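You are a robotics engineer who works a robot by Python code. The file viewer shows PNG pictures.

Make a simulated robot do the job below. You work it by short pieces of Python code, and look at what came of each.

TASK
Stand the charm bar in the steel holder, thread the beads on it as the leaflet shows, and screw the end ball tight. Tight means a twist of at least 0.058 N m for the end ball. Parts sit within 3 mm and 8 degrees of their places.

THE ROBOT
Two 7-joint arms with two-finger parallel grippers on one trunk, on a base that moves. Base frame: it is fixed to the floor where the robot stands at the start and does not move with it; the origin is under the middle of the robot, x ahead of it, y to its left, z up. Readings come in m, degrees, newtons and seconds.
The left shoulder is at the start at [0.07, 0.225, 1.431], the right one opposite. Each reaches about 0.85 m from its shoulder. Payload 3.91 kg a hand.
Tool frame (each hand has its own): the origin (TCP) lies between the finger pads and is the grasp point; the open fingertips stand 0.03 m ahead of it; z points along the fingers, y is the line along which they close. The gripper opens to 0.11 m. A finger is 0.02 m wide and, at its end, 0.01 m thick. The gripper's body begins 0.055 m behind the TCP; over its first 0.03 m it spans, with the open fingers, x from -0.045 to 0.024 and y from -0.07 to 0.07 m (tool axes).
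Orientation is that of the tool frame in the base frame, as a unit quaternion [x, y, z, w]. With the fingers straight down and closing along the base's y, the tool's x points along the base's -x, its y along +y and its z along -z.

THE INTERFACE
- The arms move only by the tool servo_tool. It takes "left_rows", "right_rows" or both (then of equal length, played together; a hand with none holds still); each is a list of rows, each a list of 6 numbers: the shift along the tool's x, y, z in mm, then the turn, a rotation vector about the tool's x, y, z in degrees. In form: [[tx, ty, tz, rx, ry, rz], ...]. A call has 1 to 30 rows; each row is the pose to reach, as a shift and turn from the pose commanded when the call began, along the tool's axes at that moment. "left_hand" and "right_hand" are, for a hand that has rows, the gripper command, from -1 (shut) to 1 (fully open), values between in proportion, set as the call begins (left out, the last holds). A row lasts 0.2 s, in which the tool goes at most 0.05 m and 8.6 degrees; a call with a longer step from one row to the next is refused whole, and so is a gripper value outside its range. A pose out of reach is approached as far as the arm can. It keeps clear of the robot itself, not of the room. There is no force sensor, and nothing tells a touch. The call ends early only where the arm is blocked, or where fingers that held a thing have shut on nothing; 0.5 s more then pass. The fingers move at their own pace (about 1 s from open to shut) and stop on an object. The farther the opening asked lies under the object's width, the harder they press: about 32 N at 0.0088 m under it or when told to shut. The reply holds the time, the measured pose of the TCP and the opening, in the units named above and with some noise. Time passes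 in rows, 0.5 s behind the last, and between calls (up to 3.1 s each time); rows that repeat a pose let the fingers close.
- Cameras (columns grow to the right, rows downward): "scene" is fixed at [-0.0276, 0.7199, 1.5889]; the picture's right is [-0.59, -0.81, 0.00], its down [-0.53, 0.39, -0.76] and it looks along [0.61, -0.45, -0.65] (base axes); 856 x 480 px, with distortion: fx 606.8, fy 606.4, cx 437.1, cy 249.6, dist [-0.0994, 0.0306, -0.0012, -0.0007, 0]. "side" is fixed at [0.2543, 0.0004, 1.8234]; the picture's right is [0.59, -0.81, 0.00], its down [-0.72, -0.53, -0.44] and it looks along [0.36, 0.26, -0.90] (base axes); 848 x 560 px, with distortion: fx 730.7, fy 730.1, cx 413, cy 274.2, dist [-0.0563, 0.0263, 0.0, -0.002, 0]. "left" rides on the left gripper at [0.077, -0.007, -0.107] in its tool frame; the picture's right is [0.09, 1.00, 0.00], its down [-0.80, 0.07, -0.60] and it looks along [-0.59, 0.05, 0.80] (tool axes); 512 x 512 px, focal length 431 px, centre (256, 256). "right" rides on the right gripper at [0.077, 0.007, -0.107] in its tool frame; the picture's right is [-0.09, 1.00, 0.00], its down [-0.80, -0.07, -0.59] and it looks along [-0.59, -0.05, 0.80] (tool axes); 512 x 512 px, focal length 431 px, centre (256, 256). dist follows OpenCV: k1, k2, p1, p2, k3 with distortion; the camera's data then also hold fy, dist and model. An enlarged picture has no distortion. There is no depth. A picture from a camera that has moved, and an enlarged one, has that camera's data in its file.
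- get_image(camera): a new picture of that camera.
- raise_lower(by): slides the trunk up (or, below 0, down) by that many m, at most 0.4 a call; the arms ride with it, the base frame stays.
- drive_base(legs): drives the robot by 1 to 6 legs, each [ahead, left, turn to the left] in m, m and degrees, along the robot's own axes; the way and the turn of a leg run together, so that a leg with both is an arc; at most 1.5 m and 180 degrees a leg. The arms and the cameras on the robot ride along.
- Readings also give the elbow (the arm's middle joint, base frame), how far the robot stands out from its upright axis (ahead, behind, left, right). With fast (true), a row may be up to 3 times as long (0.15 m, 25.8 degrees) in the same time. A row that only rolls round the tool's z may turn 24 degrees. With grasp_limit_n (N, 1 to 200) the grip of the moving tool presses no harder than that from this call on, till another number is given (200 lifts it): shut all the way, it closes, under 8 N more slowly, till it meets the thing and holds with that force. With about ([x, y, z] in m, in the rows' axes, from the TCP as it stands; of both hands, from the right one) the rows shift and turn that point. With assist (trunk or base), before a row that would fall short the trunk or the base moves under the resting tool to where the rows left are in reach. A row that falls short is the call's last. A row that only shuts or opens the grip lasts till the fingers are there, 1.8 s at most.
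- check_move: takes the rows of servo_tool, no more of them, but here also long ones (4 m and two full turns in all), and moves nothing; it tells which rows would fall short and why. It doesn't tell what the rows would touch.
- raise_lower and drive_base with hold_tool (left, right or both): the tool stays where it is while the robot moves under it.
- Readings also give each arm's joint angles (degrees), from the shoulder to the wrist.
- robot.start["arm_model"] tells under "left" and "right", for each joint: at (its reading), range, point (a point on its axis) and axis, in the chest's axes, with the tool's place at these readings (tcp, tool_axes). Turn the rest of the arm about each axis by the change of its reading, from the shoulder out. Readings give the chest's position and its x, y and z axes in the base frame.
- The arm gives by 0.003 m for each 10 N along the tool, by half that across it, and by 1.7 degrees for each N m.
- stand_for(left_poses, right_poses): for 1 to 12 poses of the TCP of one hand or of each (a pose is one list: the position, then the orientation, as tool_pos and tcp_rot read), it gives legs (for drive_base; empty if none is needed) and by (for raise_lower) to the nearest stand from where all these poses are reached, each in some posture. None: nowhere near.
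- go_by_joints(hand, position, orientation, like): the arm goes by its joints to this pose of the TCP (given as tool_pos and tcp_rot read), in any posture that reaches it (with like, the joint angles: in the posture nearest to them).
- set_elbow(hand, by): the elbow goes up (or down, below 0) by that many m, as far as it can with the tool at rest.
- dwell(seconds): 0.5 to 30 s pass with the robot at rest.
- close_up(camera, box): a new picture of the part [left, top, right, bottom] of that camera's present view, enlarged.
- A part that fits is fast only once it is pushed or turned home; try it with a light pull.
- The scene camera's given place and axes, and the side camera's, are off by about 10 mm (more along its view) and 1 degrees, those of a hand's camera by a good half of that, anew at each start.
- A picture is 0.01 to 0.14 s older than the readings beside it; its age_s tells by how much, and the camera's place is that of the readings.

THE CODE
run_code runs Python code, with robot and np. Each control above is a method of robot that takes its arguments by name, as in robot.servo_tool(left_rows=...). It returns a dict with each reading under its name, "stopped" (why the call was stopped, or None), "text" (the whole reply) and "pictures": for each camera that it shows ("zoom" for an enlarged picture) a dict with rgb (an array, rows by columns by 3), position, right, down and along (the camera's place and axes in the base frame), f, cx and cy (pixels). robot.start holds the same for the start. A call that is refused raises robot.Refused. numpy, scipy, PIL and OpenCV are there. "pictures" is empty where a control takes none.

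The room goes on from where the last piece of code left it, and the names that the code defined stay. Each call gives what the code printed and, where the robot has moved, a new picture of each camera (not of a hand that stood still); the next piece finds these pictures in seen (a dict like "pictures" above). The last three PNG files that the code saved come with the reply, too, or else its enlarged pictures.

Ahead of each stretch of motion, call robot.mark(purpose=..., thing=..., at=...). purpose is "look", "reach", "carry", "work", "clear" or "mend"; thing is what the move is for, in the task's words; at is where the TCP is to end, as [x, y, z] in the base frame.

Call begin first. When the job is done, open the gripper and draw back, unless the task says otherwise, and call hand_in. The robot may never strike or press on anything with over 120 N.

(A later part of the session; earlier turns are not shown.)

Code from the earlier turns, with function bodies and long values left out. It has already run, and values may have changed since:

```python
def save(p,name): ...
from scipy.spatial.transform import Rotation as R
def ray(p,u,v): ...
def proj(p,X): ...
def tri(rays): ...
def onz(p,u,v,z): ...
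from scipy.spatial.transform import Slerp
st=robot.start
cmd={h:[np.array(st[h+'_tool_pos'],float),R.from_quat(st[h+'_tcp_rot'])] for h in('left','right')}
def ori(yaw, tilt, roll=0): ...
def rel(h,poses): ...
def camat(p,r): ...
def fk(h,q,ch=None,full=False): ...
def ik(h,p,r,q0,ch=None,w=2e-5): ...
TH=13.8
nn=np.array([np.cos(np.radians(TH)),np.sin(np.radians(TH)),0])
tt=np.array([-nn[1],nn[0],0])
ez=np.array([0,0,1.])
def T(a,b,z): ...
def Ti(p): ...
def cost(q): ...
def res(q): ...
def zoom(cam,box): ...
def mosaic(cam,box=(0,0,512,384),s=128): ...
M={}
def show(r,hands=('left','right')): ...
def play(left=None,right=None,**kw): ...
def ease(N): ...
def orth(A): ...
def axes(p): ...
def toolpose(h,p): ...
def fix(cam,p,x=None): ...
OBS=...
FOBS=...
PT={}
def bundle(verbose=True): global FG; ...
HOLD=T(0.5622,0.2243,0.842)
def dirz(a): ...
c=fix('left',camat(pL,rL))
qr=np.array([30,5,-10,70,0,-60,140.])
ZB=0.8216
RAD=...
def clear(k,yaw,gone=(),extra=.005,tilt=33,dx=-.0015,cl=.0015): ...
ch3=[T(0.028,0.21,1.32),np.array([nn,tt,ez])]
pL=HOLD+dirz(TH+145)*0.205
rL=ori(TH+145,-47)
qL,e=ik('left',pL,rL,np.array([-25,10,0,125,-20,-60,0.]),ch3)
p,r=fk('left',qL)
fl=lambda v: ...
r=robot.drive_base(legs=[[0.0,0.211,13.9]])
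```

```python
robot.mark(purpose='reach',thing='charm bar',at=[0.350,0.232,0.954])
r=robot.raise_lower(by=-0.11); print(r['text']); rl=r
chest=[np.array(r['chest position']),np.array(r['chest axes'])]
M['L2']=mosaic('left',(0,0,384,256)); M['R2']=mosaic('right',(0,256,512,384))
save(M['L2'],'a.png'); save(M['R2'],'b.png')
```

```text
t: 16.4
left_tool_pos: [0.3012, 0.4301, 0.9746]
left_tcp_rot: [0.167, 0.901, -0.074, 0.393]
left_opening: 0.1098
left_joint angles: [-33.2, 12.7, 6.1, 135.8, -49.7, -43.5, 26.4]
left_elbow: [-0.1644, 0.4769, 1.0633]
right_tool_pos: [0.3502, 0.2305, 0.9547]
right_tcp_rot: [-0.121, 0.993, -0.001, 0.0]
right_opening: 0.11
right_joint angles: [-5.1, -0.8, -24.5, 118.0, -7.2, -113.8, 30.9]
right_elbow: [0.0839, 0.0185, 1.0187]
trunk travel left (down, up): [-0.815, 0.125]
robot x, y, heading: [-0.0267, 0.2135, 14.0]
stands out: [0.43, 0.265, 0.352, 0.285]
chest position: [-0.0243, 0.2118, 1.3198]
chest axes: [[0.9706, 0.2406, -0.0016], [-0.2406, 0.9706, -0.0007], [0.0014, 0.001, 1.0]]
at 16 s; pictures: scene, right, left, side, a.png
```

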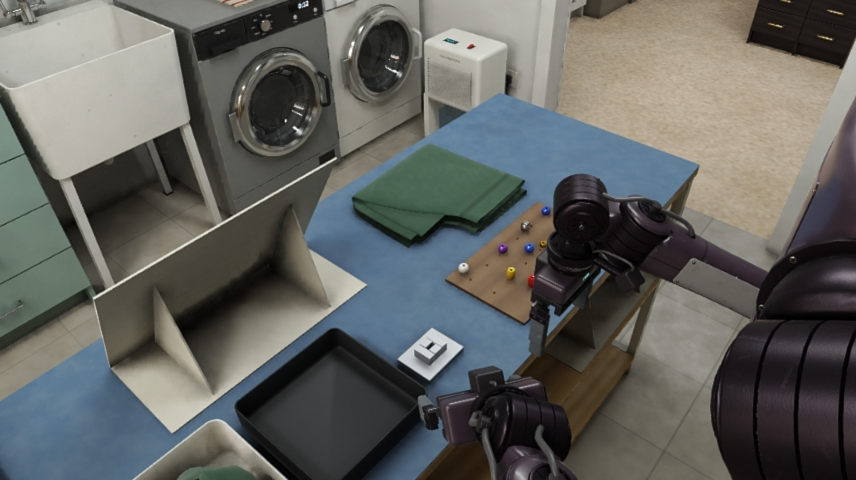

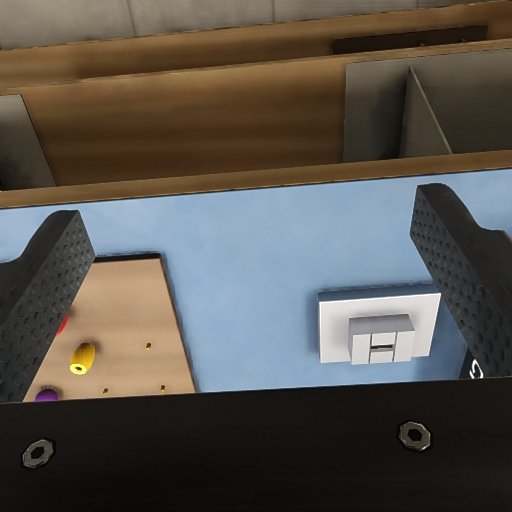

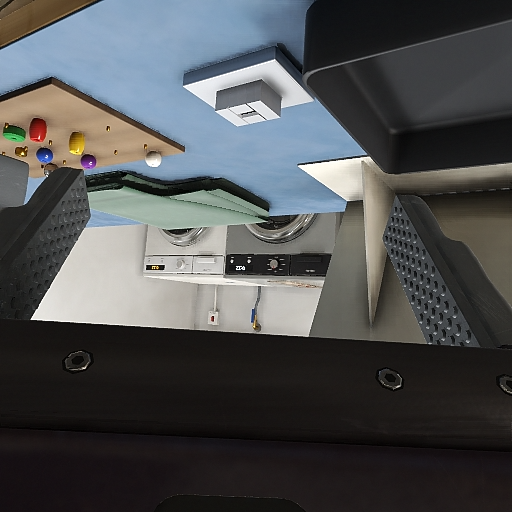

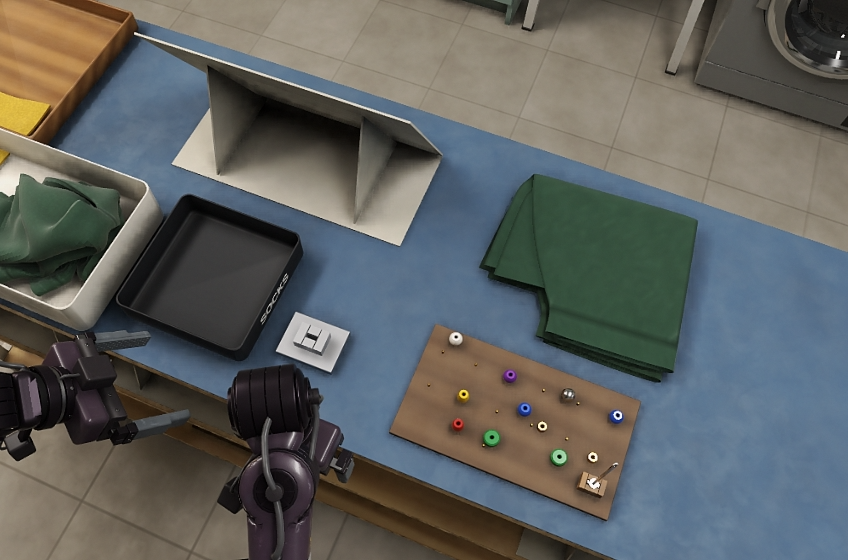

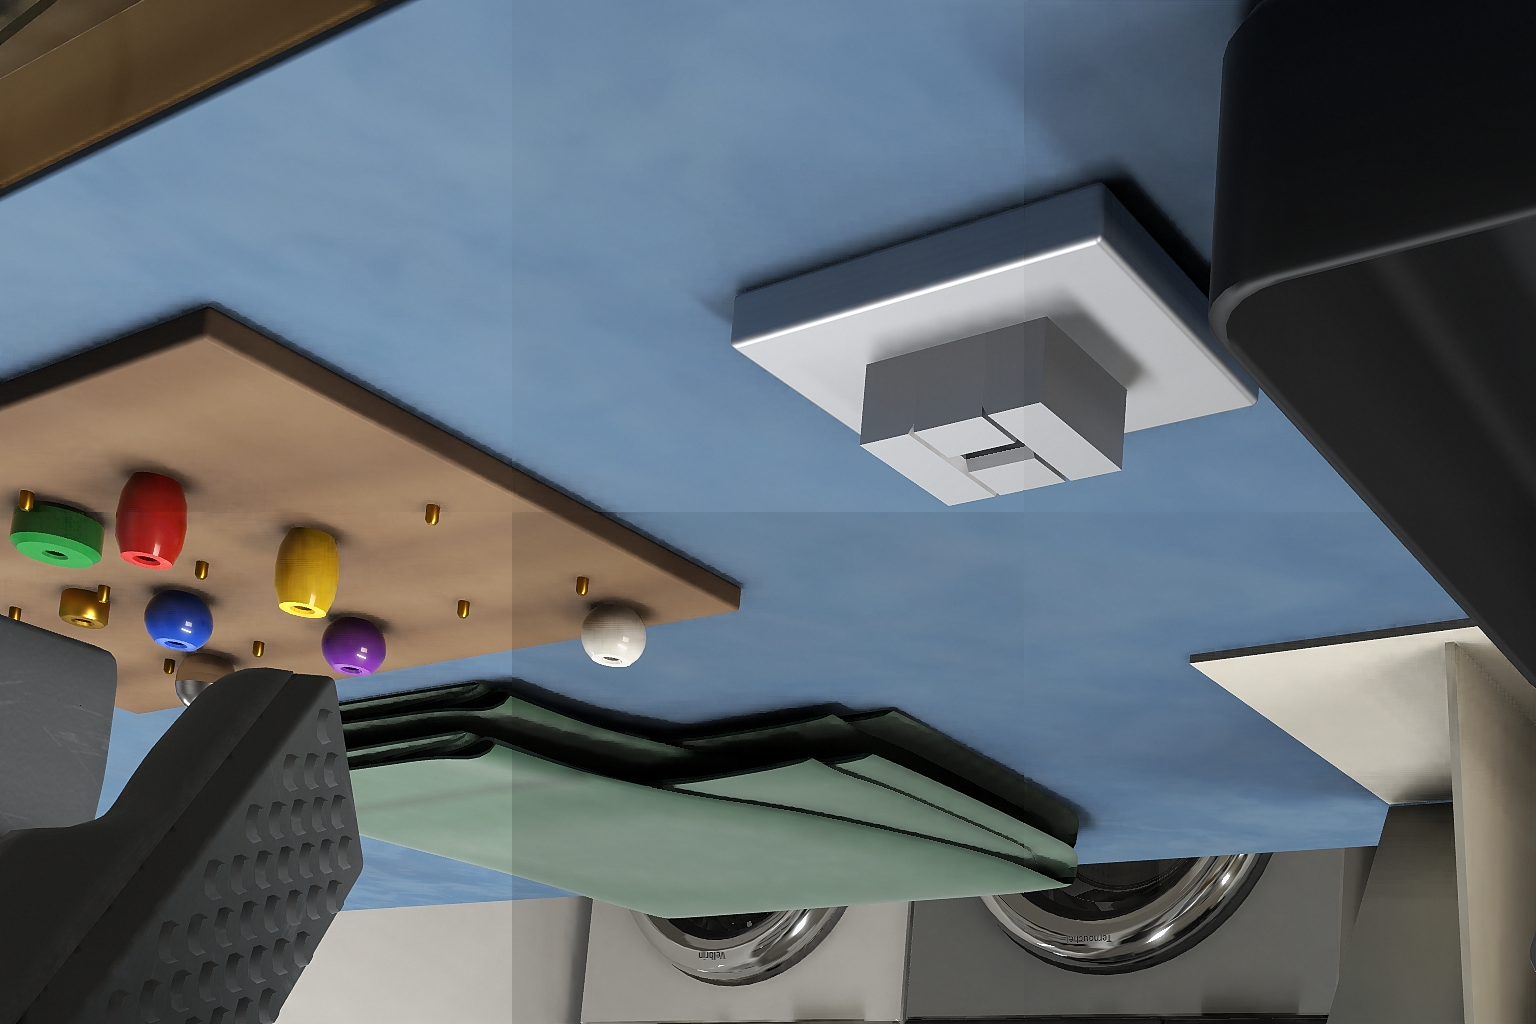

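View /workdir/runs/start0/b.png

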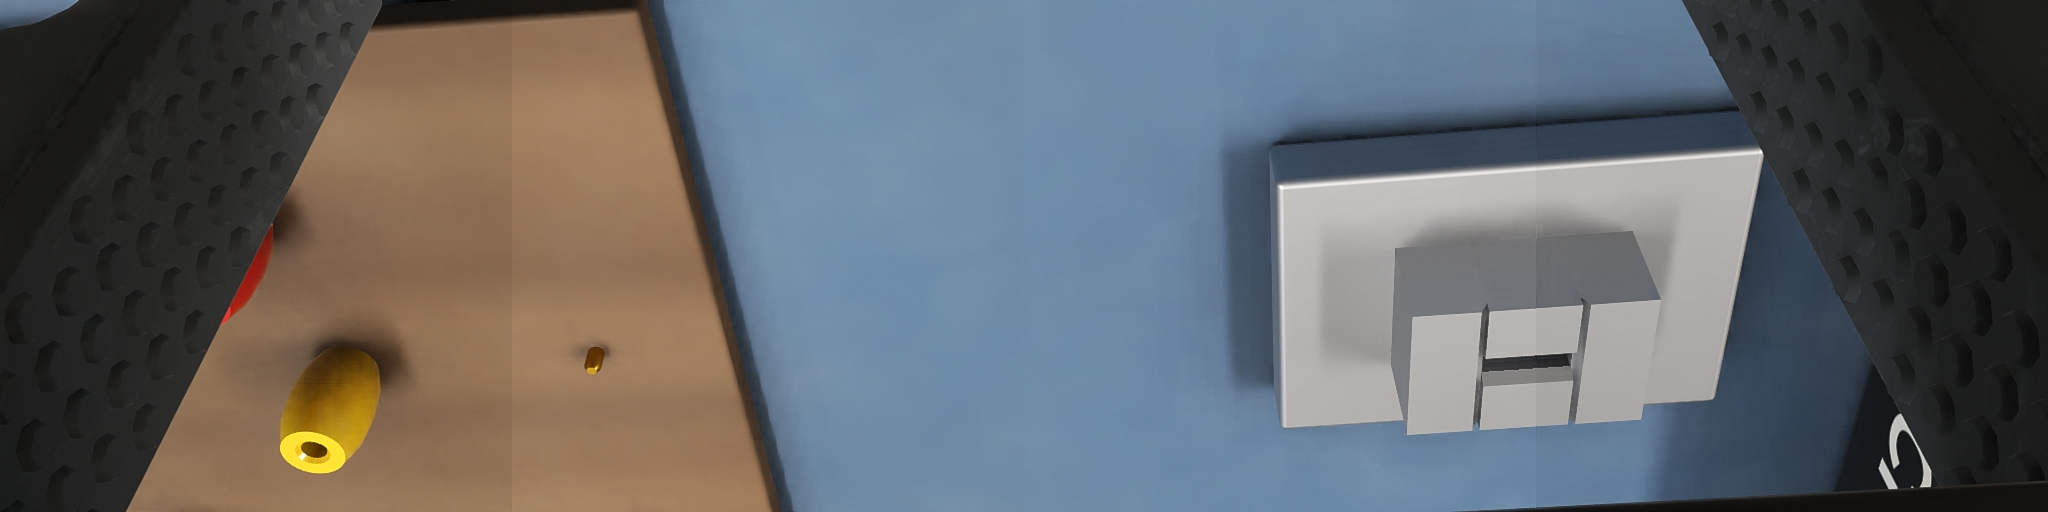

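```python
OBS['L1']=('left',dict(p7=(504,100),p8=(796,123),p9=(645,198),green2=(422,60),gold1=(619,56),gold2=(364,154),blue1=(753,54),purple=(974,75),blue2=(504,302),bNR=(47,55),bFR=(532,335),tip=(185,589),wNR=(156,138),wNL=(230,84),wFL=(301,125),flange=(225,140),ball=(701,198)))
OBS['L2']=('left',dict(kNL=(1041,402),kNR=(860,445),kFL=(1122,469),kFR=(948,506),hNL=(1100,238),hNR=(731,346),hFL=(1258,403),bNL=(208,335),bFL=(741,609),p1=(432,523),p2=(582,593),p3=(463,616),p4=(26,510),p5=(201,577),p8=(258,655),red=(147,557),yellow=(302,605),green1=(56,552),blue1=(176,642),purple=(351,667),white=(612,656)))
OBS['R1']=('right',dict(p1=(675,557),p2=(716,717),p3=(529,728),white=(689,811),purple=(331,768),yellow=(457,611),bNL=(721,239),bFL=(837,798),hNR=(1220,391),hNL=(1600,359),hFL=(1574,588),hFR=(1228,613),kNR=(1324,489),kNL=(1516,473)))
OBS['R2']=('right',dict(p1=(592,370),yellow=(314,450),bNL=(641,10),hNR=(1278,185),hFR=(1283,428),hFL=(1715,399),kNR=(1413,317),kNL=(1661,298),kFL=(1641,419),kFR=(1407,435)))
OBS['R0'][1].update(flange=(1018,618),ball=(1369,817)); OBS['S0e'][1].update(flange=(391,344)); OBS['D0'][1].update(ball=(539,231)); OBS['S0d'][1].update(ball=(413,186))
FOBS=[f[:6]+(0.060,)+f[7:] for f in FOBS]
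bundle()
for h,v in(('left','L2'),('right','R2')):
    a,b=toolpose(h,M[v]); print(h,(np.array(rl[h+'_tool_pos'])-a)*1000,(R.from_quat(rl[h+'_tcp_rot'])*b.inv()).as_rotvec(degrees=True))
for h,v in(('left','L0'),('right','R0')):
    a,b=toolpose(h,M[v]); print(h,(np.array(st[h+'_tool_pos'])-a)*1000,(R.from_quat(st[h+'_tcp_rot'])*b.inv()).as_rotvec(degrees=True))
```

```text
scene [-6.33  5.    0.98] [ 0.01 -0.14 -0.27]
side [  8.32 -12.94   6.89] [ 0.04 -0.15 -0.41]
left [ 6.04 -1.68 -2.37] [ 0.48  0.01 -0.26]
right [ 1.46 -8.14  9.24] [ 0.71  0.46 -0.27]
finger [ 0.0098 -0.003   0.0338]
rms 1.2439232213099782 [(('L1', 'wNL'), array([-0.2, -4.1])), (('S0d', 'bFL'), array([-0.4, -3.9])), (('S0e', 'wNL'), array([ 0.8, -3.7])), (('L2', 'white'), array([1.7, 2.9])), (('L2', 'bNL'), array([-0.8, -3.2])), (('R1', 'hFL'), array([-2. , -1.7]))]
bFL [0.6319 0.2274 0.8035] [0.6679 0.0701 0.8035]
bFR [ 0.7108 -0.0826  0.8034] [ 0.6706 -0.2497  0.8034]
bNL [0.4592 0.1838 0.8036] [0.4898 0.0689 0.8036]
bNR [ 0.5378 -0.1268  0.8035] [ 0.4921 -0.2514  0.8035]
ball [0.652  0.0075 0.8138] [ 0.6349 -0.1483  0.8138]
blue1 [0.5975 0.0468 0.8201] [ 0.5914 -0.0971  0.8201]
blue2 [ 0.666  -0.0644  0.82  ] [ 0.6314 -0.2214  0.82  ]
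flange [ 0.5626 -0.0847  0.825 ] [ 0.5261 -0.2164  0.825 ]
gold1 [0.5921 0.0136 0.8133] [ 0.5783 -0.128   0.8133]
gold2 [ 0.5966 -0.0664  0.8132] [ 0.5635 -0.2068  0.8132]
green1 [0.536  0.0616 0.8163] [ 0.5352 -0.068   0.8163]
green2 [ 0.569  -0.0285  0.8162] [ 0.5458 -0.1634  0.8162]
hFL [0.5197 0.4071 0.8088] [0.6018 0.2714 0.8088]
hFR [0.5429 0.3212 0.8087] [0.6038 0.1825 0.8087]
hNL [0.4536 0.3895 0.8091] [0.5334 0.2701 0.8091]
hNR [0.4771 0.3035 0.8087] [0.5357 0.1809 0.8087]
kFL [0.5085 0.3809 0.8268] [0.5847 0.2486 0.8268]
kFR [0.5202 0.3375 0.8269] [0.5857 0.2037 0.8269]
kNL [0.477  0.3727 0.827 ] [0.5521 0.2481 0.827 ]
kNR [0.4886 0.3296 0.8269] [0.5532 0.2035 0.8269]
p1 [0.5475 0.1783 0.8093] [0.5742 0.0425 0.8093]
p2 [0.6007 0.1917 0.8092] [0.6291 0.0429 0.8092]
p3 [0.6134 0.1413 0.8093] [ 0.6294 -0.0091  0.8093]
p4 [0.5217 0.0652 0.8094] [ 0.5222 -0.0612  0.8094]
p5 [0.573  0.0772 0.8092] [ 0.5749 -0.0618  0.8092]
p6 [0.5856 0.0267 0.8092] [ 0.5751 -0.1138  0.8092]
p7 [ 0.5987 -0.0237  0.8092] [ 0.5758 -0.1658  0.8092]
p8 [0.6389 0.04   0.8092] [ 0.63   -0.1135  0.8092]
p9 [ 0.6516 -0.0102  0.8092] [ 0.6303 -0.1653  0.8092]
purple [0.6265 0.0907 0.8201] [ 0.6301 -0.0614  0.8201]
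red [0.5219 0.1096 0.8262] [ 0.533  -0.0181  0.8262]
tip [ 0.5644 -0.0852  0.944 ] [ 0.5278 -0.2173  0.944 ]
wFL [ 0.5695 -0.0656  0.8216] [ 0.5374 -0.1995  0.8216]
wFR [ 0.5776 -0.0988  0.8215] [ 0.5374 -0.2337  0.8215]
wNL [ 0.548  -0.0705  0.8215] [ 0.5153 -0.1992  0.8215]
wNR [ 0.5569 -0.1037  0.8216] [ 0.5161 -0.2336  0.8216]
white [0.6271 0.1875 0.82  ] [0.6537 0.0325 0.82  ]
yellow [0.5606 0.1275 0.8255] [ 0.5748 -0.0099  0.8255]
left [-1.073   0.6496  1.3474] [ 0.0581 -0.2143 -0.0732]
right [ 0.3332 -0.4149  0.6344] [-0.0125 -0.0993 -0.0063]
left [-0.5218 -1.197   1.0998] [-0.0878 -0.032  -0.035 ]
right [1.7503 2.3028 0.5078] [-0.0878  0.0318 -0.0351]
at 16 s; pictures: none, as the robot has not moved
```

```python
for h,v in(('left','L2'),('right','R2')): cmd[h]=list(toolpose(h,M[v]))
def G(w): return float(w/0.055-1)
def bez(P_,s):
    P_=[np.array(p,float) for p in P_]
    while len(P_)>1: P_=[a+(b-a)*s for a,b in zip(P_[:-1],P_[1:])]
    return P_[0]
def path(pts,r1=None,h='right',v=0.036,w=7.5,nmin=3,rs=(0,1),start=None):
    p0,r0=start or cmd[h]; r1=r0 if r1 is None else r1
    u=np.linspace(0,1,200); C=np.array([bez([p0]+list(pts),s) for s in u]); Ls=np.r_[0,np.cumsum(np.linalg.norm(np.diff(C,axis=0),axis=1))]
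    sl=Slerp([0,1],R.concatenate([r0,r1]))
    for N in range(nmin,31):
        s=np.arange(1,N+1)/N; e=0.25*s+0.75*(3*s*s-2*s**3)
        out=[(bez([p0]+list(pts),np.interp(x*Ls[-1],Ls,u) if Ls[-1]>1e-9 else x),sl(float(np.clip((y-rs[0])/(rs[1]-rs[0]),0,1)))) for x,y in zip(e,0.7*s+0.3*(3*s*s-2*s**3))]
        al=[(p0,r0)]+out
        if max(np.linalg.norm(b[0]-a[0]) for a,b in zip(al,out))<=v and max(np.degrees((a[1].inv()*b[1]).magnitude()) for a,b in zip(al,out))<=w: break
    return out
def tp(h='right'):
    return toolpose(h,robot.get_image(camera=h)['pictures'][h])
def go(poses,check=True,**kw):
    if check:
        c=robot.check_move(right_rows=rel('right',poses))['text']
        if not c.startswith('every'): print(c); raise RuntimeError('not in reach')
    r=play(right=poses,**kw); a,b=tp()
    print(' cam-derived',a,Ti(a),'err',((a-cmd['right'][0])*1000).round(1),(b*cmd['right'][1].inv()).as_rotvec(degrees=True).round(2),'chest z',r['chest position'][2]); return r
pre=T(0.49,-0.2165,0.99)
robot.mark(purpose='reach',thing='charm bar',at=fl(T(0.527,-0.217,0.942)))
r=go(path([T(0.42,-0.12,0.99),pre],ori(TH+180,0)),right_hand=G(0.03))
M['R3']=mosaic('right',(128,0,512,384)); save(M['R3'],'a.png')
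M['S3']=zoom('scene',[545,140,665,250]); save(M['S3'],'b.png')
```

```text
right hand would fall short: row 2, 3, 4, 5, 6, 7, 8, 9, 10, 11, 12, 13, 14, 15 (row 2: the arm would meet the robot's body; short by 0.005 m and 0.0 degrees; another posture of the arm reaches the last pose; with assist the robot looks for a place from which the rows are in reach)
Traceback (most recent call last):
  File "code21", line 28, in <module>
    r=go(path([T(0.42,-0.12,0.99),pre],ori(TH+180,0)),right_hand=G(0.03))
  File "code21", line 23, in go
    if not c.startswith('every'): print(c); raise RuntimeError('not in reach')
                                            ^^^^^^^^^^^^^^^^^^^^^^^^^^^^^^^^^^
RuntimeError: not in reach
at 16 s; pictures: scene, side
```

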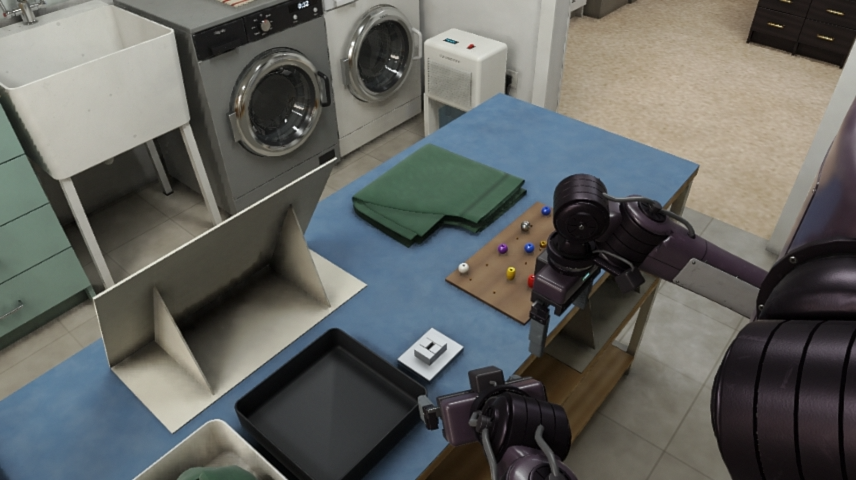

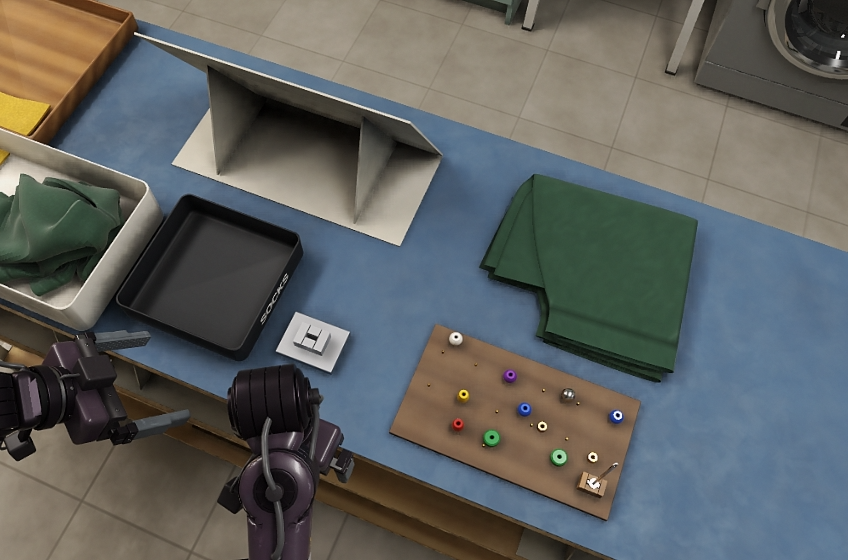

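```python
def chk(poses,h='right'):
    if len(poses)>30: poses=[poses[int(round(i))] for i in np.linspace(0,len(poses)-1,30)]
    return robot.check_move(**{h+'_rows':rel(h,poses)})['text']
for pts,r1 in [([T(0.50,0.05,0.955),T(0.50,-0.2165,0.975)],ori(TH+180,0)),([T(0.50,0.05,0.955),T(0.49,-0.2165,0.96)],ori(TH+180,0)),([T(0.50,0.05,0.955),T(0.49,-0.2165,0.98)],ori(TH+120,0)),([T(0.50,0.05,0.955),T(0.526,-0.18,0.98)],ori(TH+90,0))]:
    a=path(pts,r1); b=path([T(0.527,-0.217,0.942)],start=a[-1]); c=path([T(0.527,-0.217,0.99)],start=b[-1]); d=path([T(.569,.226,0.99)],start=c[-1]); e=path([T(.569,.226,0.945)],start=d[-1])
    print(chk(a)); print('   ',chk(a+b+c+d+e))
```

```text
right hand would fall short: row 2, 3, 4, 5, 6, 7, 8, 9, 10, 11, 12, 13, 14, 15 (row 2: the arm would meet the robot's body; short by 0.007 m and 0.0 degrees; another posture of the arm reaches the last pose; with assist the robot looks for a place from which the rows are in reach)
    right hand would fall short: row 2, 3, 4, 5, 6, 7, 8, 9, 10, 11, 12, 13, 14, 15, 16, 17, 18, 19, 20, 21, 22, 23, 24, 25, 26, 27, 28, 29, 30 (row 2: the arm would meet the robot's body; short by 0.007 m and 0.0 degrees; another posture of the arm reaches the last pose; with assist the robot looks for a place from which the rows are in reach)
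right hand would fall short: row 2, 3, 4, 5, 6, 7, 8, 9, 10, 11, 12, 13, 14, 15 (row 2: the arm would meet the robot's body; short by 0.007 m and 0.0 degrees; another posture of the arm reaches the last pose; with assist the robot looks for a place from which the rows are in reach)
    right hand would fall short: row 2, 3, 4, 5, 6, 7, 8, 9, 10, 11, 12, 13, 14, 15, 16, 17, 18, 19, 20, 21, 22, 23, 24, 25, 26, 27, 28, 29, 30 (row 2: the arm would meet the robot's body; short by 0.007 m and 0.0 degrees; another posture of the arm reaches the last pose; with assist the robot looks for a place from which the rows are in reach)
every row is in reach
    right hand would fall short: row 20, 21, 27, 30 (row 20: joint 6 at its end (1 is at the shoulder); short by 0.032 m and 0.0 degrees; the last pose is in reach with the trunk moved by -0.05 m; with assist the robot looks for a place from which the rows are in reach)
every row is in reach
    right hand would fall short: row 20, 21, 26, 30 (row 20: joint 6 at its end (1 is at the shoulder); short by 0.066 m and 0.0 degrees; the last pose is in reach with the trunk moved by -0.05 m; with assist the robot looks for a place from which the rows are in reach)
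at 16 s; pictures: scene, side
```

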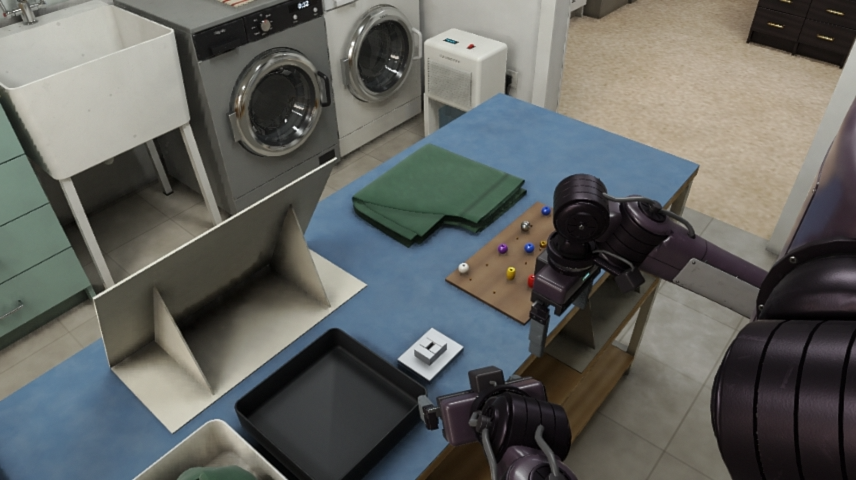

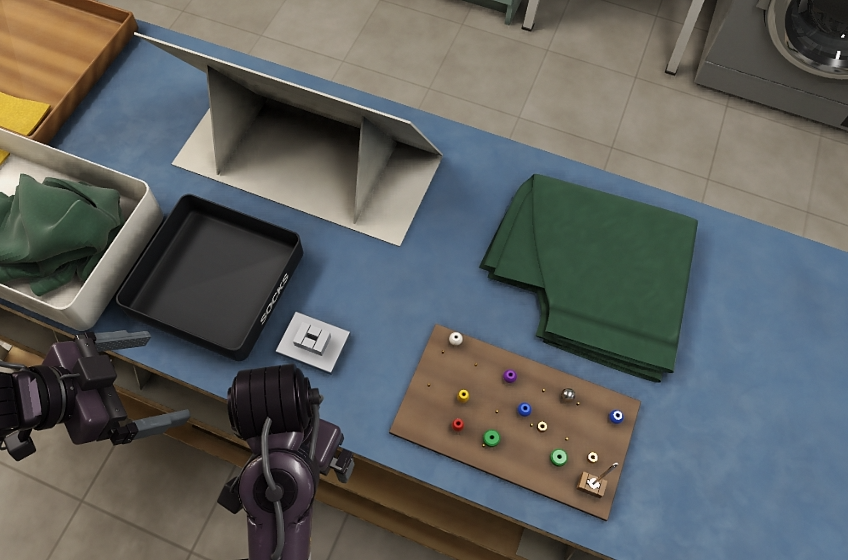

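```python
def at(pt,r,g): return np.array(pt)-r.apply(g)
GB=np.array([0,0,0.018])
for yaw in(35,42,50):
    r1=ori(TH+yaw,33); g=T(0.5265,-0.2167,0.878)
    a=path([at(T(0.45,-0.05,0.92),r1,GB),at(g-dirz(TH+yaw)*0.055+ez*0.035,r1,GB)],r1); b=path([at(g,r1,GB)],start=a[-1]); c=path([at(g+ez*.06,r1,GB)],start=b[-1]); d=path([at(T(.569,.226,0.94),r1,GB)],start=c[-1]); e=path([at(T(.569,.226,0.85),r1,GB)],start=d[-1]); f=path([at(T(.569,.226,0.99),r1,GB)],start=e[-1])
    print(yaw,len(a),chk(a)); print('   ',chk(a+b+c+d+e+f))
```

```text
35 23 every row is in reach
    right hand would fall short: row 19, 20, 21, 22, 23, 24, 25, 26, 27, 28, 29, 30 (row 19: the arm would meet the robot's body; short by 0.031 m and 0.0 degrees; another posture of the arm reaches the last pose; with assist the robot looks for a place from which the rows are in reach)
42 22 every row is in reach
    right hand would fall short: row 19, 20, 21, 22, 23, 24, 25, 26, 27, 28, 29, 30 (row 19: the arm would meet the robot's body; short by 0.054 m and 0.0 degrees; another posture of the arm reaches the last pose; with assist the robot looks for a place from which the rows are in reach)
50 21 right hand would fall short: row 9, 10, 11, 12, 13, 14, 15, 16, 17, 18, 19, 20, 21 (row 9: the arm would meet the robot's body; short by 0.012 m and 3.0 degrees; another posture of the arm reaches the last pose; with assist the robot looks for a place from which the rows are in reach)
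    right hand would fall short: row 6, 7, 8, 9, 10, 11, 12, 13, 19, 20, 21, 22, 23, 24, 25, 26, 27, 28, 29, 30 (row 6: the arm would meet the robot's body; short by 0.039 m and 10.0 degrees; another posture of the arm reaches the last pose; with assist the robot looks for a place from which the rows are in reach)
at 16 s; pictures: scene, side
```

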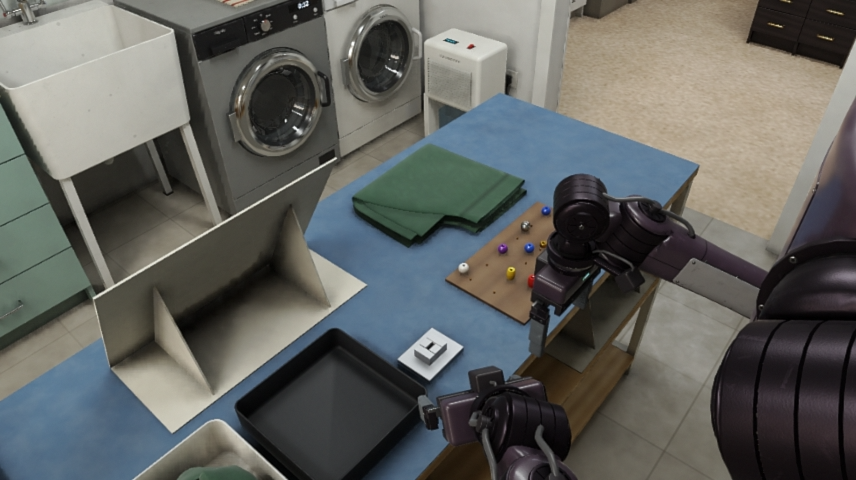

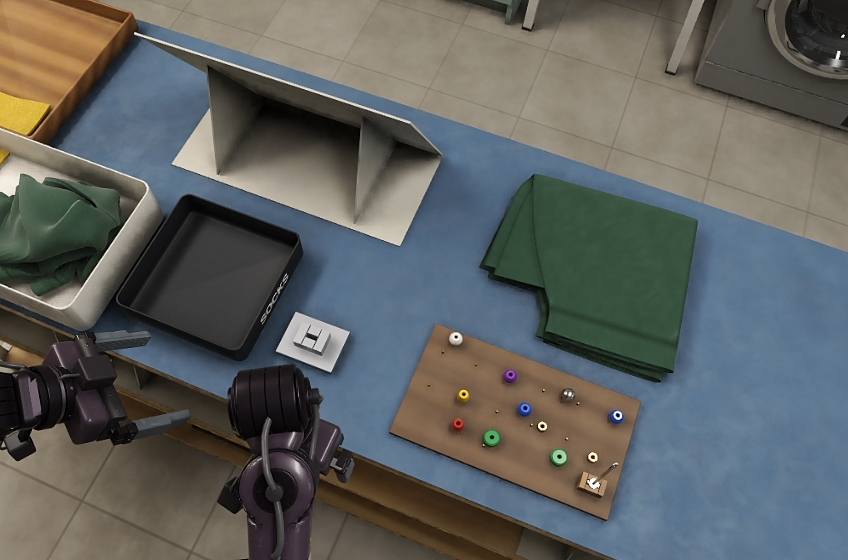

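```python
for yaw in(28,35,42):
    r1=ori(TH+yaw,33); g=T(0.5265,-0.2167,0.878)
    a=path([at(T(0.45,-0.05,0.92),r1,GB),at(g-dirz(TH+yaw)*0.055+ez*0.035,r1,GB)],r1); b=path([at(g,r1,GB)],start=a[-1]); c=path([at(g+ez*.06,r1,GB)],start=b[-1]); d=path([at(T(.74,0,0.94),r1,GB),at(T(.569,.226,0.94),r1,GB)],start=c[-1]); e=path([at(T(.569,.226,0.84),r1,GB)],start=d[-1]); f=path([at(T(.569,.226,0.99),r1,GB)],start=e[-1])
    print(yaw,chk(a+b+c+d+e+f))
qr=np.array([60,50,-75,80,-60,-20,60.])
for nme,p,r in [('bar',PT['tip']-ez*0.06,ori(TH+30,33)),('blue2',PT['blue2'],ori(TH+20,33)),('gold2',PT['gold2'],ori(TH+10,33)),('gold1',PT['gold1'],ori(TH+70,33)),('green1',PT['green1'],ori(TH+10,33)),('white',PT['white'],ori(TH+20,33)),('top',HOLD+ez*.16,ori(TH+30,33)),('bot',HOLD+ez*.03,ori(TH+30,33)),('ball',T(.63,-.147,.84),ori(TH+90,0)),('screw',HOLD+ez*.14,ori(TH+90,0))]:
    q,e=ik('right',p,r,qr); print(nme,q.round(),round(e,4),Ti(fk('right',q,None,True)[2][3]))
```

```text
28 right hand would fall short: row 19, 20, 21, 22, 23, 24, 25, 26, 27, 28, 29, 30 (row 19: the arm would meet the robot's body; short by 0.041 m and 0.0 degrees; another posture of the arm reaches the last pose; with assist the robot looks for a place from which the rows are in reach)
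35 right hand would fall short: row 19, 20, 21, 22, 23, 24, 25, 26, 27, 28, 29, 30 (row 19: the arm would meet the robot's body; short by 0.015 m and 0.0 degrees; another posture of the arm reaches the last pose; with assist the robot looks for a place from which the rows are in reach)
42 right hand would fall short: row 19, 20, 21, 22, 23, 24, 25, 26, 27, 28, 29, 30 (row 19: the arm would meet the robot's body; short by 0.021 m and 0.0 degrees; another posture of the arm reaches the last pose; with assist the robot looks for a place from which the rows are in reach)
bar [  61.   77.  -98.   85.  -24.    9. -111.] 0.0 [ 0.1704 -0.3023  1.275 ]
blue2 [  75.   47. -135.   54.   -1.   16.  -77.] 0.0 [ 0.2974 -0.2242  1.2494]
gold2 [  67.   61. -118.   75.   -8.   -3.  -84.] 0.0 [ 0.237  -0.2698  1.2502]
gold1 [ 44.  33. -30.  26. -72.  -7. 166.] 0.0 [ 0.2827 -0.171   1.1462]
green1 [  72.   54. -124.   92.   -9.  -24.  -75.] 0.0 [ 0.2685 -0.2494  1.2507]
white [  79.   25. -135.   66.  -12.   -8.  -61.] 0.0 [ 0.3637 -0.1291  1.2551]
top [  89.   24. -106.   98.  -48.  -25.  -53.] 0.0 [ 0.3755 -0.1179  1.3102]
bot [  85.   12. -129.   85.  -25.  -23.  -52.] 0.0 [ 0.3873 -0.0642  1.282 ]
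ball [ 58.  21. -29.  15. -62. -49. 144.] 0.0 [ 0.3423 -0.1148  1.1843]
screw [  30.  -13.  -25.   76.    5. -108.  114.] 0.0 [0.2536 0.0635 1.0781]
at 16 s; pictures: scene, side
```

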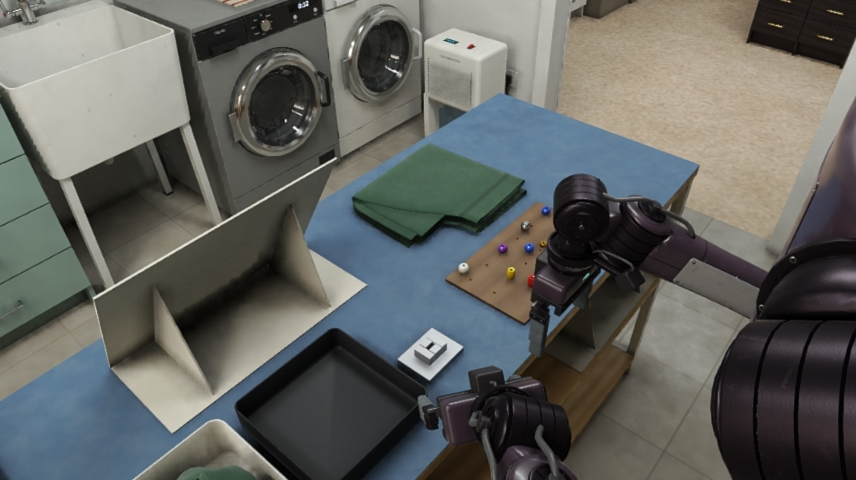

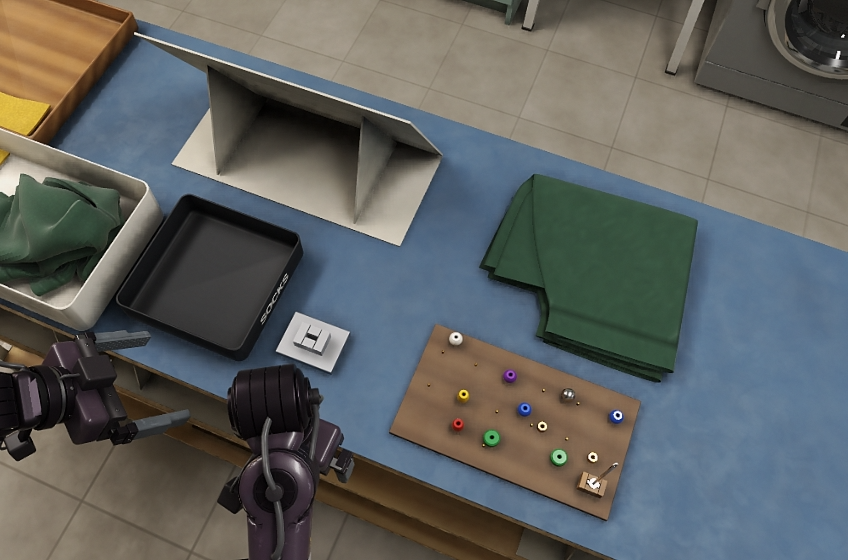

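```python
def sim(poses,q,h='right',every=4):
    for i,(p,r) in enumerate(poses):
        q,e=ik(h,p,r,q)
        if i%every==every-1 or i==len(poses)-1 or e>0.002: print('   ',i,q.round(),round(e,4),Ti(fk(h,q,None,True)[2][3]).round(2))
    return q
qnow=np.array(rl['right_joint angles'])
def first(yaw,N=30):
    r1=ori(TH+yaw,33); g=T(0.5265,-0.2167,0.878); end=at(g-dirz(TH+yaw)*0.055+ez*0.04,r1,GB)
    out=[]
    for s,e in zip(np.arange(1,N+1)/N,ease(N)):
        out.append((bez([cmd['right'][0],T(0.47,0.05,0.96),T(0.45,-0.12,0.96),end],e),ori(TH+180+(180+yaw)*(0.8*s+0.2*e),33*min(1,1.6*e))))
    return out
for yaw in(0,25):
    r1=ori(TH+yaw,33); g=T(0.5265,-0.2167,0.878); a=first(yaw)
    b=path([at(g,r1,GB)],start=a[-1]); c=path([at(g+ez*.06,r1,GB)],start=b[-1]); d=path([at(T(.569,.226,0.94),r1,GB)],start=c[-1]); e=path([at(T(.569,.226,0.84),r1,GB)],start=d[-1]); f=path([at(T(.569,.226,0.99),r1,GB)],start=e[-1])
    print(yaw,chk(a)); print(chk(a+b+c+d+e+f)); sim(a+b+c+d+e+f,qnow,every=6)
qr=np.array([70,50,-110,80,-30,0,-70.])
for nme,p,r in [('bar90',PT['tip']-ez*0.06,ori(TH+90,33)),('gold1',PT['gold1']+ez*.02,ori(TH+70,33)),('top90',HOLD+ez*.15,ori(TH+90,33)),('bot90',HOLD+ez*.02,ori(TH+90,33)),('ball',T(.63,-.147,.84),ori(TH+0,0)),('screw',HOLD+ez*.13,ori(TH+0,0))]:
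    q,e=ik('right',p,r,qr); print(nme,q.round(),round(e,4),Ti(fk('right',q,None,True)[2][3]))
```

```text
0 right hand would fall short: row 1, 2, 3, 4, 5, 6, 7, 8, 9, 10, 11, 12, 13, 14, 15, 16, 17, 18, 19, 20, 21, 22, 23, 24, 25, 26, 27, 28, 29, 30 (row 1: the arm would meet the robot's body; short by 0.006 m and 5.0 degrees; another posture of the arm reaches the last pose; with assist the robot looks for a place from which the rows are in reach)
right hand would fall short: row 1, 2, 3, 4, 5, 6, 7, 8, 9, 10, 11, 12, 13, 14, 15, 16, 17, 18, 19, 20, 21, 22, 23, 24, 25, 26, 27, 28, 29, 30 (row 1: the arm would meet the robot's body; short by 0.006 m and 5.0 degrees; another posture of the arm reaches the last pose; with assist the robot looks for a place from which the rows are in reach)
    2 [  -2.    0.  -23.  115.   -0. -115.    7.] 0.0057 [ 0.1  -0.01  1.02]
    3 [  -1.    1.  -22.  114.   -0. -115.   -0.] 0.0102 [ 0.11 -0.01  1.02]
    4 [  -1.    1.  -21.  113.   -0. -115.   -7.] 0.0149 [ 0.11 -0.01  1.02]
    5 [   0.    2.  -20.  113.   -0. -115.  -14.] 0.0194 [ 0.11 -0.02  1.02]
    6 [   1.    3.  -20.  112.   -0. -115.  -21.] 0.0234 [ 0.12 -0.03  1.02]
    7 [   1.    5.  -20.  111.   -0. -115.  -27.] 0.0268 [ 0.12 -0.03  1.02]
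    8 [   2.    7.  -20.  111.   -0. -115.  -33.] 0.0291 [ 0.12 -0.05  1.02]
    9 [   3.    9.  -20.  111.   -0. -115.  -40.] 0.0301 [ 0.13 -0.06  1.02]
    10 [   4.   12.  -21.  110.   -0. -115.  -46.] 0.0295 [ 0.13 -0.07  1.03]
    11 [   4.   15.  -21.  110.   -0. -115.  -52.] 0.0272 [ 0.13 -0.09  1.03]
    12 [   5.   18.  -22.  111.   -0. -115.  -58.] 0.023 [ 0.14 -0.1   1.03]
    13 [   5.   21.  -23.  111.   -0. -115.  -63.] 0.0169 [ 0.14 -0.12  1.04]
    14 [   6.   24.  -24.  111.   -0. -115.  -68.] 0.0088 [ 0.14 -0.13  1.05]
    17 [   1.   33.  -22.  115.   -7. -106.  -78.] 0.0 [ 0.12 -0.17  1.06]
    23 [ -19.   23.   13.  120.  -30.  -74. -114.] 0.0 [ 0.02 -0.14  1.05]
    29 [ -14.   25.   33.  107.  -68.  -47. -128.] 0.0 [ 0.05 -0.15  1.06]
    35 [  -2.   28.   27.   99.  -71.  -51. -124.] 0.0 [ 0.1  -0.16  1.06]
    41 [  -1.   20.   10.  109.  -61.  -64. -120.] 0.0 [ 0.11 -0.12  1.04]
    47 [  16.   20.  -33.  105.  -32.  -78. -111.] 0.0 [ 0.19 -0.11  1.05]
    53 [  29.   12.  -52.   91.  -22.  -78. -105.] 0.0 [ 0.25 -0.06  1.07]
    59 [  29.   12.  -53.   90.  -21.  -77. -106.] 0.0 [ 0.25 -0.06  1.07]
    62 [  27.    7.  -42.   98.  -26.  -89. -112.] 0.0 [ 0.24 -0.04  1.06]
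25 right hand would fall short: row 1, 2, 3, 4, 5, 6, 7, 8, 9, 10, 11, 12, 13, 14, 15, 16, 17, 18, 19, 20, 21, 22, 23, 24, 25, 26, 27 (row 1: the arm would meet the robot's body; short by 0.006 m and 6.0 degrees; another posture of the arm reaches the last pose; with assist the robot looks for a place from which the rows are in reach)
right hand would fall short: row 1, 2, 3, 4, 5, 6, 7, 8, 9, 10, 11, 12, 13, 20, 21, 22, 23, 24, 25, 26, 27, 28, 29, 30 (row 1: the arm would meet the robot's body; short by 0.006 m and 6.0 degrees; another posture of the arm reaches the last pose; with assist the robot looks for a place from which the rows are in reach)
    2 [  -2.    0.  -23.  115.   -0. -115.    4.] 0.0058 [ 0.1  -0.01  1.02]
    3 [  -1.    1.  -22.  114.   -0. -115.   -3.] 0.0102 [ 0.11 -0.01  1.02]
    4 [  -1.    1.  -21.  113.   -0. -115.  -11.] 0.0146 [ 0.11 -0.02  1.02]
    5 [   0.    3.  -21.  113.   -0. -115.  -18.] 0.0188 [ 0.11 -0.02  1.02]
    6 [   1.    4.  -21.  112.   -0. -115.  -25.] 0.0223 [ 0.12 -0.03  1.02]
    7 [   2.    6.  -21.  112.   -0. -115.  -33.] 0.0248 [ 0.12 -0.04  1.02]
    8 [   3.    8.  -21.  111.   -0. -115.  -40.] 0.026 [ 0.13 -0.05  1.02]
    9 [   3.   11.  -21.  111.   -0. -115.  -47.] 0.0255 [ 0.13 -0.06  1.03]
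    10 [   4.   14.  -22.  111.   -0. -115.  -53.] 0.0232 [ 0.13 -0.08  1.03]
    11 [   5.   17.  -23.  111.   -0. -115.  -60.] 0.0187 [ 0.14 -0.09  1.03]
    12 [   5.   20.  -24.  112.   -0. -115.  -66.] 0.0121 [ 0.14 -0.11  1.04]
    13 [   6.   23.  -25.  112.   -0. -115.  -72.] 0.0032 [ 0.14 -0.12  1.04]
    17 [ -6.  35. -17. 120.  -9. -97. -90.] 0.0 [ 0.09 -0.18  1.07]
    23 [ -14.   17.   29.  115.  -59.  -62. -122.] 0.0 [ 0.04 -0.11  1.04]
    29 [  -6.   34.   34.   91.  -82.  -32. -146.] 0.0 [ 0.08 -0.19  1.08]
    35 [   4.   35.   26.   87.  -83.  -36. -141.] 0.0 [ 0.13 -0.19  1.08]
    41 [   5.   25.   14.  101.  -79.  -48. -129.] 0.0 [ 0.13 -0.15  1.05]
    47 [  12.   13.  -15.  103.  -56.  -67. -128.] 0.0 [ 0.17 -0.08  1.04]
    53 [  21.   11.  -37.   93.  -37.  -67. -128.] 0.0 [ 0.22 -0.06  1.05]
    59 [  21.   12.  -38.   92.  -35.  -66. -129.] 0.0 [ 0.22 -0.06  1.05]
    62 [  19.    0.  -24.   99.  -48.  -80. -131.] 0.0 [ 0.21 -0.01  1.04]
bar90 [  89.   51. -147.   56.  -17.   57. -146.] 0.0 [ 0.2906 -0.2409  1.2992]
gold1 [  77.   46. -132.   59.  -12.   38. -124.] 0.0 [ 0.3028 -0.2221  1.2598]
top90 [  94.   23. -116.   82.  -36.   22. -113.] 0.0 [ 0.3763 -0.1159  1.3288]
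bot90 [  80.   14. -125.   66.  -22.   22. -116.] 0.0 [ 0.3819 -0.0731  1.2594]
ball [  77.   21. -134.   31.  -49.   31.  -63.] 0.0 [ 0.3681 -0.1091  1.2427]
screw [  88.    0. -105.   59.  -76.    6.  -30.] 0.0 [0.3928 0.003  1.3037]
at 16 s; pictures: scene, side
```

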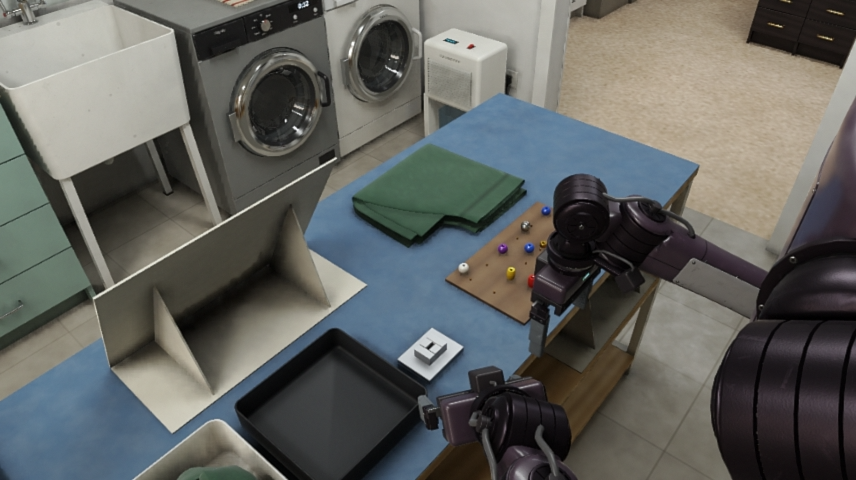

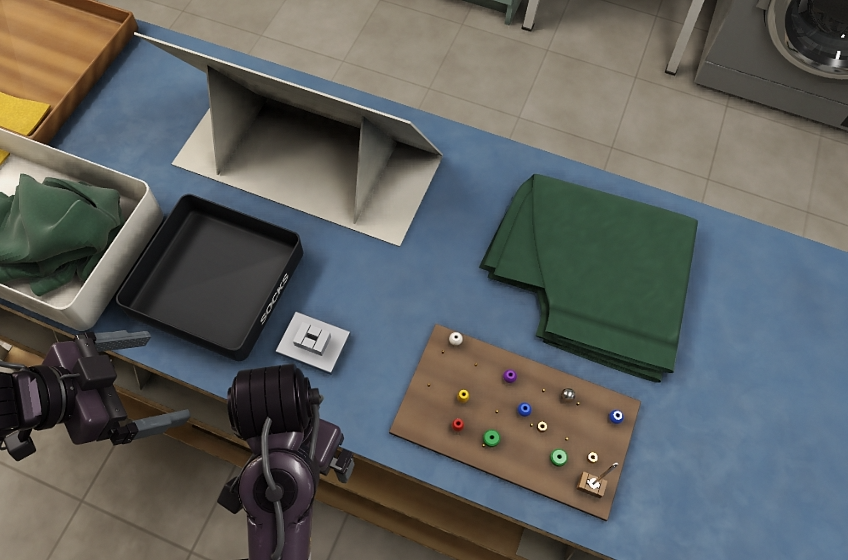

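```python
YB=35
r1=ori(TH+YB,33); g=T(0.5265,-0.2167,0.878); end=at(g-dirz(TH+YB)*0.065+ez*0.065,r1,GB)
for like in([45,60,-70,100,-45,-10,-115],[60,72,-95,100,-30,5,-110],[30,50,-40,100,-60,-25,-125]):
    qe,e=ik('right',end,r1,np.array(like,float)); print(qe.round(),e,Ti(end))
    for s in np.linspace(0,1,11):
        a,b,pts=fk('right',qnow+(qe-qnow)*s,None,True); print('  ',Ti(a).round(3),Ti(b.apply([0,0,1])).round(2),Ti(b.apply([1,0,0])).round(2),Ti(pts[3]).round(2))
```

```text
[  44.   94.  -74.   97.  -31.   16. -118.] 7.315945961954311e-06 [ 0.4652 -0.2596  0.9581]
   [0.391 0.14  0.957] [ 0.  0. -1.] [-1. -0. -0.] [ 0.08 -0.    1.02]
   [0.439 0.135 0.948] [ 0.24 -0.04 -0.97] [-0.89 -0.41 -0.2 ] [ 0.11 -0.05  1.02]
   [0.479 0.127 0.941] [ 0.43 -0.04 -0.9 ] [-0.6  -0.76 -0.26] [ 0.13 -0.1   1.03]
   [0.51  0.115 0.934] [ 0.56  0.01 -0.83] [-0.22 -0.96 -0.16] [ 0.15 -0.14  1.05]
   [0.532 0.093 0.924] [ 0.63  0.07 -0.77] [ 0.17 -0.99  0.05] [ 0.17 -0.18  1.08]
   [0.545 0.058 0.914] [ 0.66  0.14 -0.74] [ 0.48 -0.83  0.27] [ 0.18 -0.22  1.12]
   [0.55  0.01  0.906] [ 0.64  0.19 -0.74] [ 0.69 -0.57  0.45] [ 0.18 -0.25  1.16]
   [ 0.546 -0.051  0.904] [ 0.6   0.23 -0.77] [ 0.8  -0.25  0.54] [ 0.17 -0.28  1.2 ]
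   [ 0.531 -0.12   0.912] [ 0.54  0.26 -0.8 ] [0.82 0.05 0.57] [ 0.15 -0.3   1.25]
   [ 0.504 -0.192  0.93 ] [ 0.49  0.28 -0.83] [0.77 0.3  0.56] [ 0.13 -0.31  1.29]
   [ 0.465 -0.26   0.958] [ 0.45  0.31 -0.84] [0.69 0.48 0.54] [ 0.1  -0.32  1.32]
[  63.   94.  -91.   96.  -33.   16. -119.] 2.8508994247735665e-06 [ 0.4652 -0.2596  0.9581]
   [0.391 0.14  0.957] [ 0.  0. -1.] [-1. -0. -0.] [ 0.08 -0.    1.02]
   [0.444 0.145 0.958] [ 0.27 -0.04 -0.96] [-0.87 -0.44 -0.23] [ 0.12 -0.05  1.02]
   [0.487 0.148 0.958] [ 0.47 -0.02 -0.88] [-0.54 -0.8  -0.27] [ 0.15 -0.1   1.04]
   [0.518 0.142 0.954] [ 0.6   0.04 -0.8 ] [-0.12 -0.98 -0.14] [ 0.18 -0.14  1.06]
   [0.541 0.122 0.945] [ 0.67  0.11 -0.74] [ 0.26 -0.96  0.1 ] [ 0.2  -0.18  1.09]
   [0.556 0.085 0.932] [ 0.67  0.17 -0.72] [ 0.55 -0.76  0.34] [ 0.21 -0.22  1.13]
   [0.563 0.03  0.922] [ 0.64  0.21 -0.74] [ 0.73 -0.46  0.51] [ 0.21 -0.25  1.18]
   [ 0.559 -0.04   0.918] [ 0.59  0.23 -0.77] [ 0.81 -0.14  0.58] [ 0.19 -0.28  1.22]
   [ 0.542 -0.117  0.923] [ 0.53  0.24 -0.81] [0.81 0.14 0.57] [ 0.17 -0.3   1.26]
   [ 0.511 -0.193  0.938] [ 0.48  0.27 -0.84] [0.76 0.35 0.55] [ 0.14 -0.31  1.29]
   [ 0.465 -0.26   0.958] [ 0.45  0.31 -0.84] [0.69 0.48 0.54] [ 0.09 -0.32  1.32]
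[ -14.   56.   24.   89.  -73.   -7. -143.] 1.7437657629868004e-05 [ 0.4652 -0.2596  0.9581]
   [0.391 0.14  0.957] [ 0.  0. -1.] [-1. -0. -0.] [ 0.08 -0.    1.02]
   [0.421 0.095 0.922] [ 0.12 -0.06 -0.99] [-0.93 -0.35 -0.09] [ 0.08 -0.03  1.02]
   [0.445 0.047 0.894] [ 0.22 -0.1  -0.97] [-0.74 -0.67 -0.1 ] [ 0.08 -0.07  1.02]
   [ 0.465 -0.     0.874] [ 0.3  -0.11 -0.95] [-0.44 -0.9  -0.04] [ 0.07 -0.1   1.03]
   [ 0.478 -0.047  0.862] [ 0.37 -0.1  -0.92] [-0.09 -0.99  0.07] [ 0.07 -0.13  1.04]
   [ 0.486 -0.093  0.857] [ 0.42 -0.07 -0.9 ] [ 0.27 -0.94  0.2 ] [ 0.07 -0.15  1.05]
   [ 0.489 -0.135  0.86 ] [ 0.45 -0.01 -0.89] [ 0.58 -0.76  0.31] [ 0.07 -0.18  1.07]
   [ 0.487 -0.174  0.871] [ 0.47  0.05 -0.88] [ 0.79 -0.47  0.39] [ 0.07 -0.21  1.09]
   [ 0.482 -0.208  0.891] [ 0.47  0.13 -0.87] [ 0.88 -0.13  0.46] [ 0.07 -0.23  1.11]
   [ 0.474 -0.237  0.92 ] [ 0.46  0.22 -0.86] [0.84 0.2  0.5 ] [ 0.07 -0.25  1.14]
   [ 0.465 -0.26   0.958] [ 0.45  0.31 -0.84] [0.69 0.48 0.54] [ 0.07 -0.27  1.16]
at 16 s; pictures: none, as the robot has not moved
```

```python
rm=ori(TH+20,33); pm=T(0.49,-0.08,0.985)
qe,e=ik('right',pm,rm,np.array([55,60,-75,105,-40,-15,-90.]),w=6e-5); qe,e=ik('right',pm,rm,qe); print(qe.round(),e)
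ok=True
for s in np.linspace(0,1,11):
    a,b,pts=fk('right',qnow+(qe-qnow)*s,None,True); print('  ',Ti(a).round(3),Ti(b.apply([0,0,1])).round(2),Ti(pts[3]).round(2)); ok&=a[2]>0.91 and -0.1<Ti(a)[1]<0.2
if ok:
    robot.mark(purpose='reach',thing='charm bar',at=fl(at(g,r1,GB)))
    r=robot.go_by_joints(hand='right',position=fl(pm),orientation=fl(rm.as_quat()),like=fl(qe)); cmd['right']=[pm,rm]; show(r)
    a,b=tp(); print((a-pm)*1000,(b*rm.inv()).as_rotvec(degrees=True))
    M['R3']=mosaic('right',(0,0,512,256)); save(M['R3'],'a.png')
```

```text
[ 54.  82. -75. 120. -39. -20. -86.] 1.1565408636645067e-08
   [0.391 0.14  0.957] [ 0.  0. -1.] [ 0.08 -0.    1.02]
   [0.436 0.138 0.97 ] [ 0.25 -0.05 -0.97] [ 0.11 -0.04  1.02]
   [0.472 0.139 0.984] [ 0.45 -0.05 -0.89] [ 0.14 -0.09  1.03]
   [0.499 0.138 0.996] [ 0.59 -0.01 -0.81] [ 0.17 -0.13  1.05]
   [0.517 0.134 1.002] [ 0.68  0.04 -0.73] [ 0.19 -0.16  1.08]
   [0.528 0.121 1.003] [ 0.72  0.1  -0.69] [ 0.2  -0.2   1.11]
   [0.533 0.098 0.999] [ 0.72  0.15 -0.68] [ 0.21 -0.23  1.14]
   [0.532 0.065 0.992] [ 0.69  0.19 -0.7 ] [ 0.21 -0.26  1.18]
   [0.526 0.021 0.987] [ 0.64  0.2  -0.74] [ 0.19 -0.28  1.22]
   [ 0.512 -0.028  0.984] [ 0.58  0.19 -0.79] [ 0.17 -0.3   1.26]
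   [ 0.49  -0.08   0.985] [ 0.51  0.19 -0.84] [ 0.14 -0.31  1.29]
t 20.4 stopped None
left [0.3012 0.4287 0.975 ] err mm [-1.1 -0.8  1.7] deg [ 0.06 -0.21 -0.07] open 0.1098 q [-33.3, 12.6, 6.1, 135.8, -49.5, -43.4, 26.1]
right [0.4947 0.0405 0.9846] err mm [-0.2  1.3 -0.4] deg [0.06 0.09 0.3 ] open 0.11 q [50.1, 83.0, -71.9, 120.9, -39.4, -20.4, -85.8]
[1.4671 0.1961 0.7594] [0.0453 0.1988 0.1771]
at 20 s; pictures: scene, right, side
```

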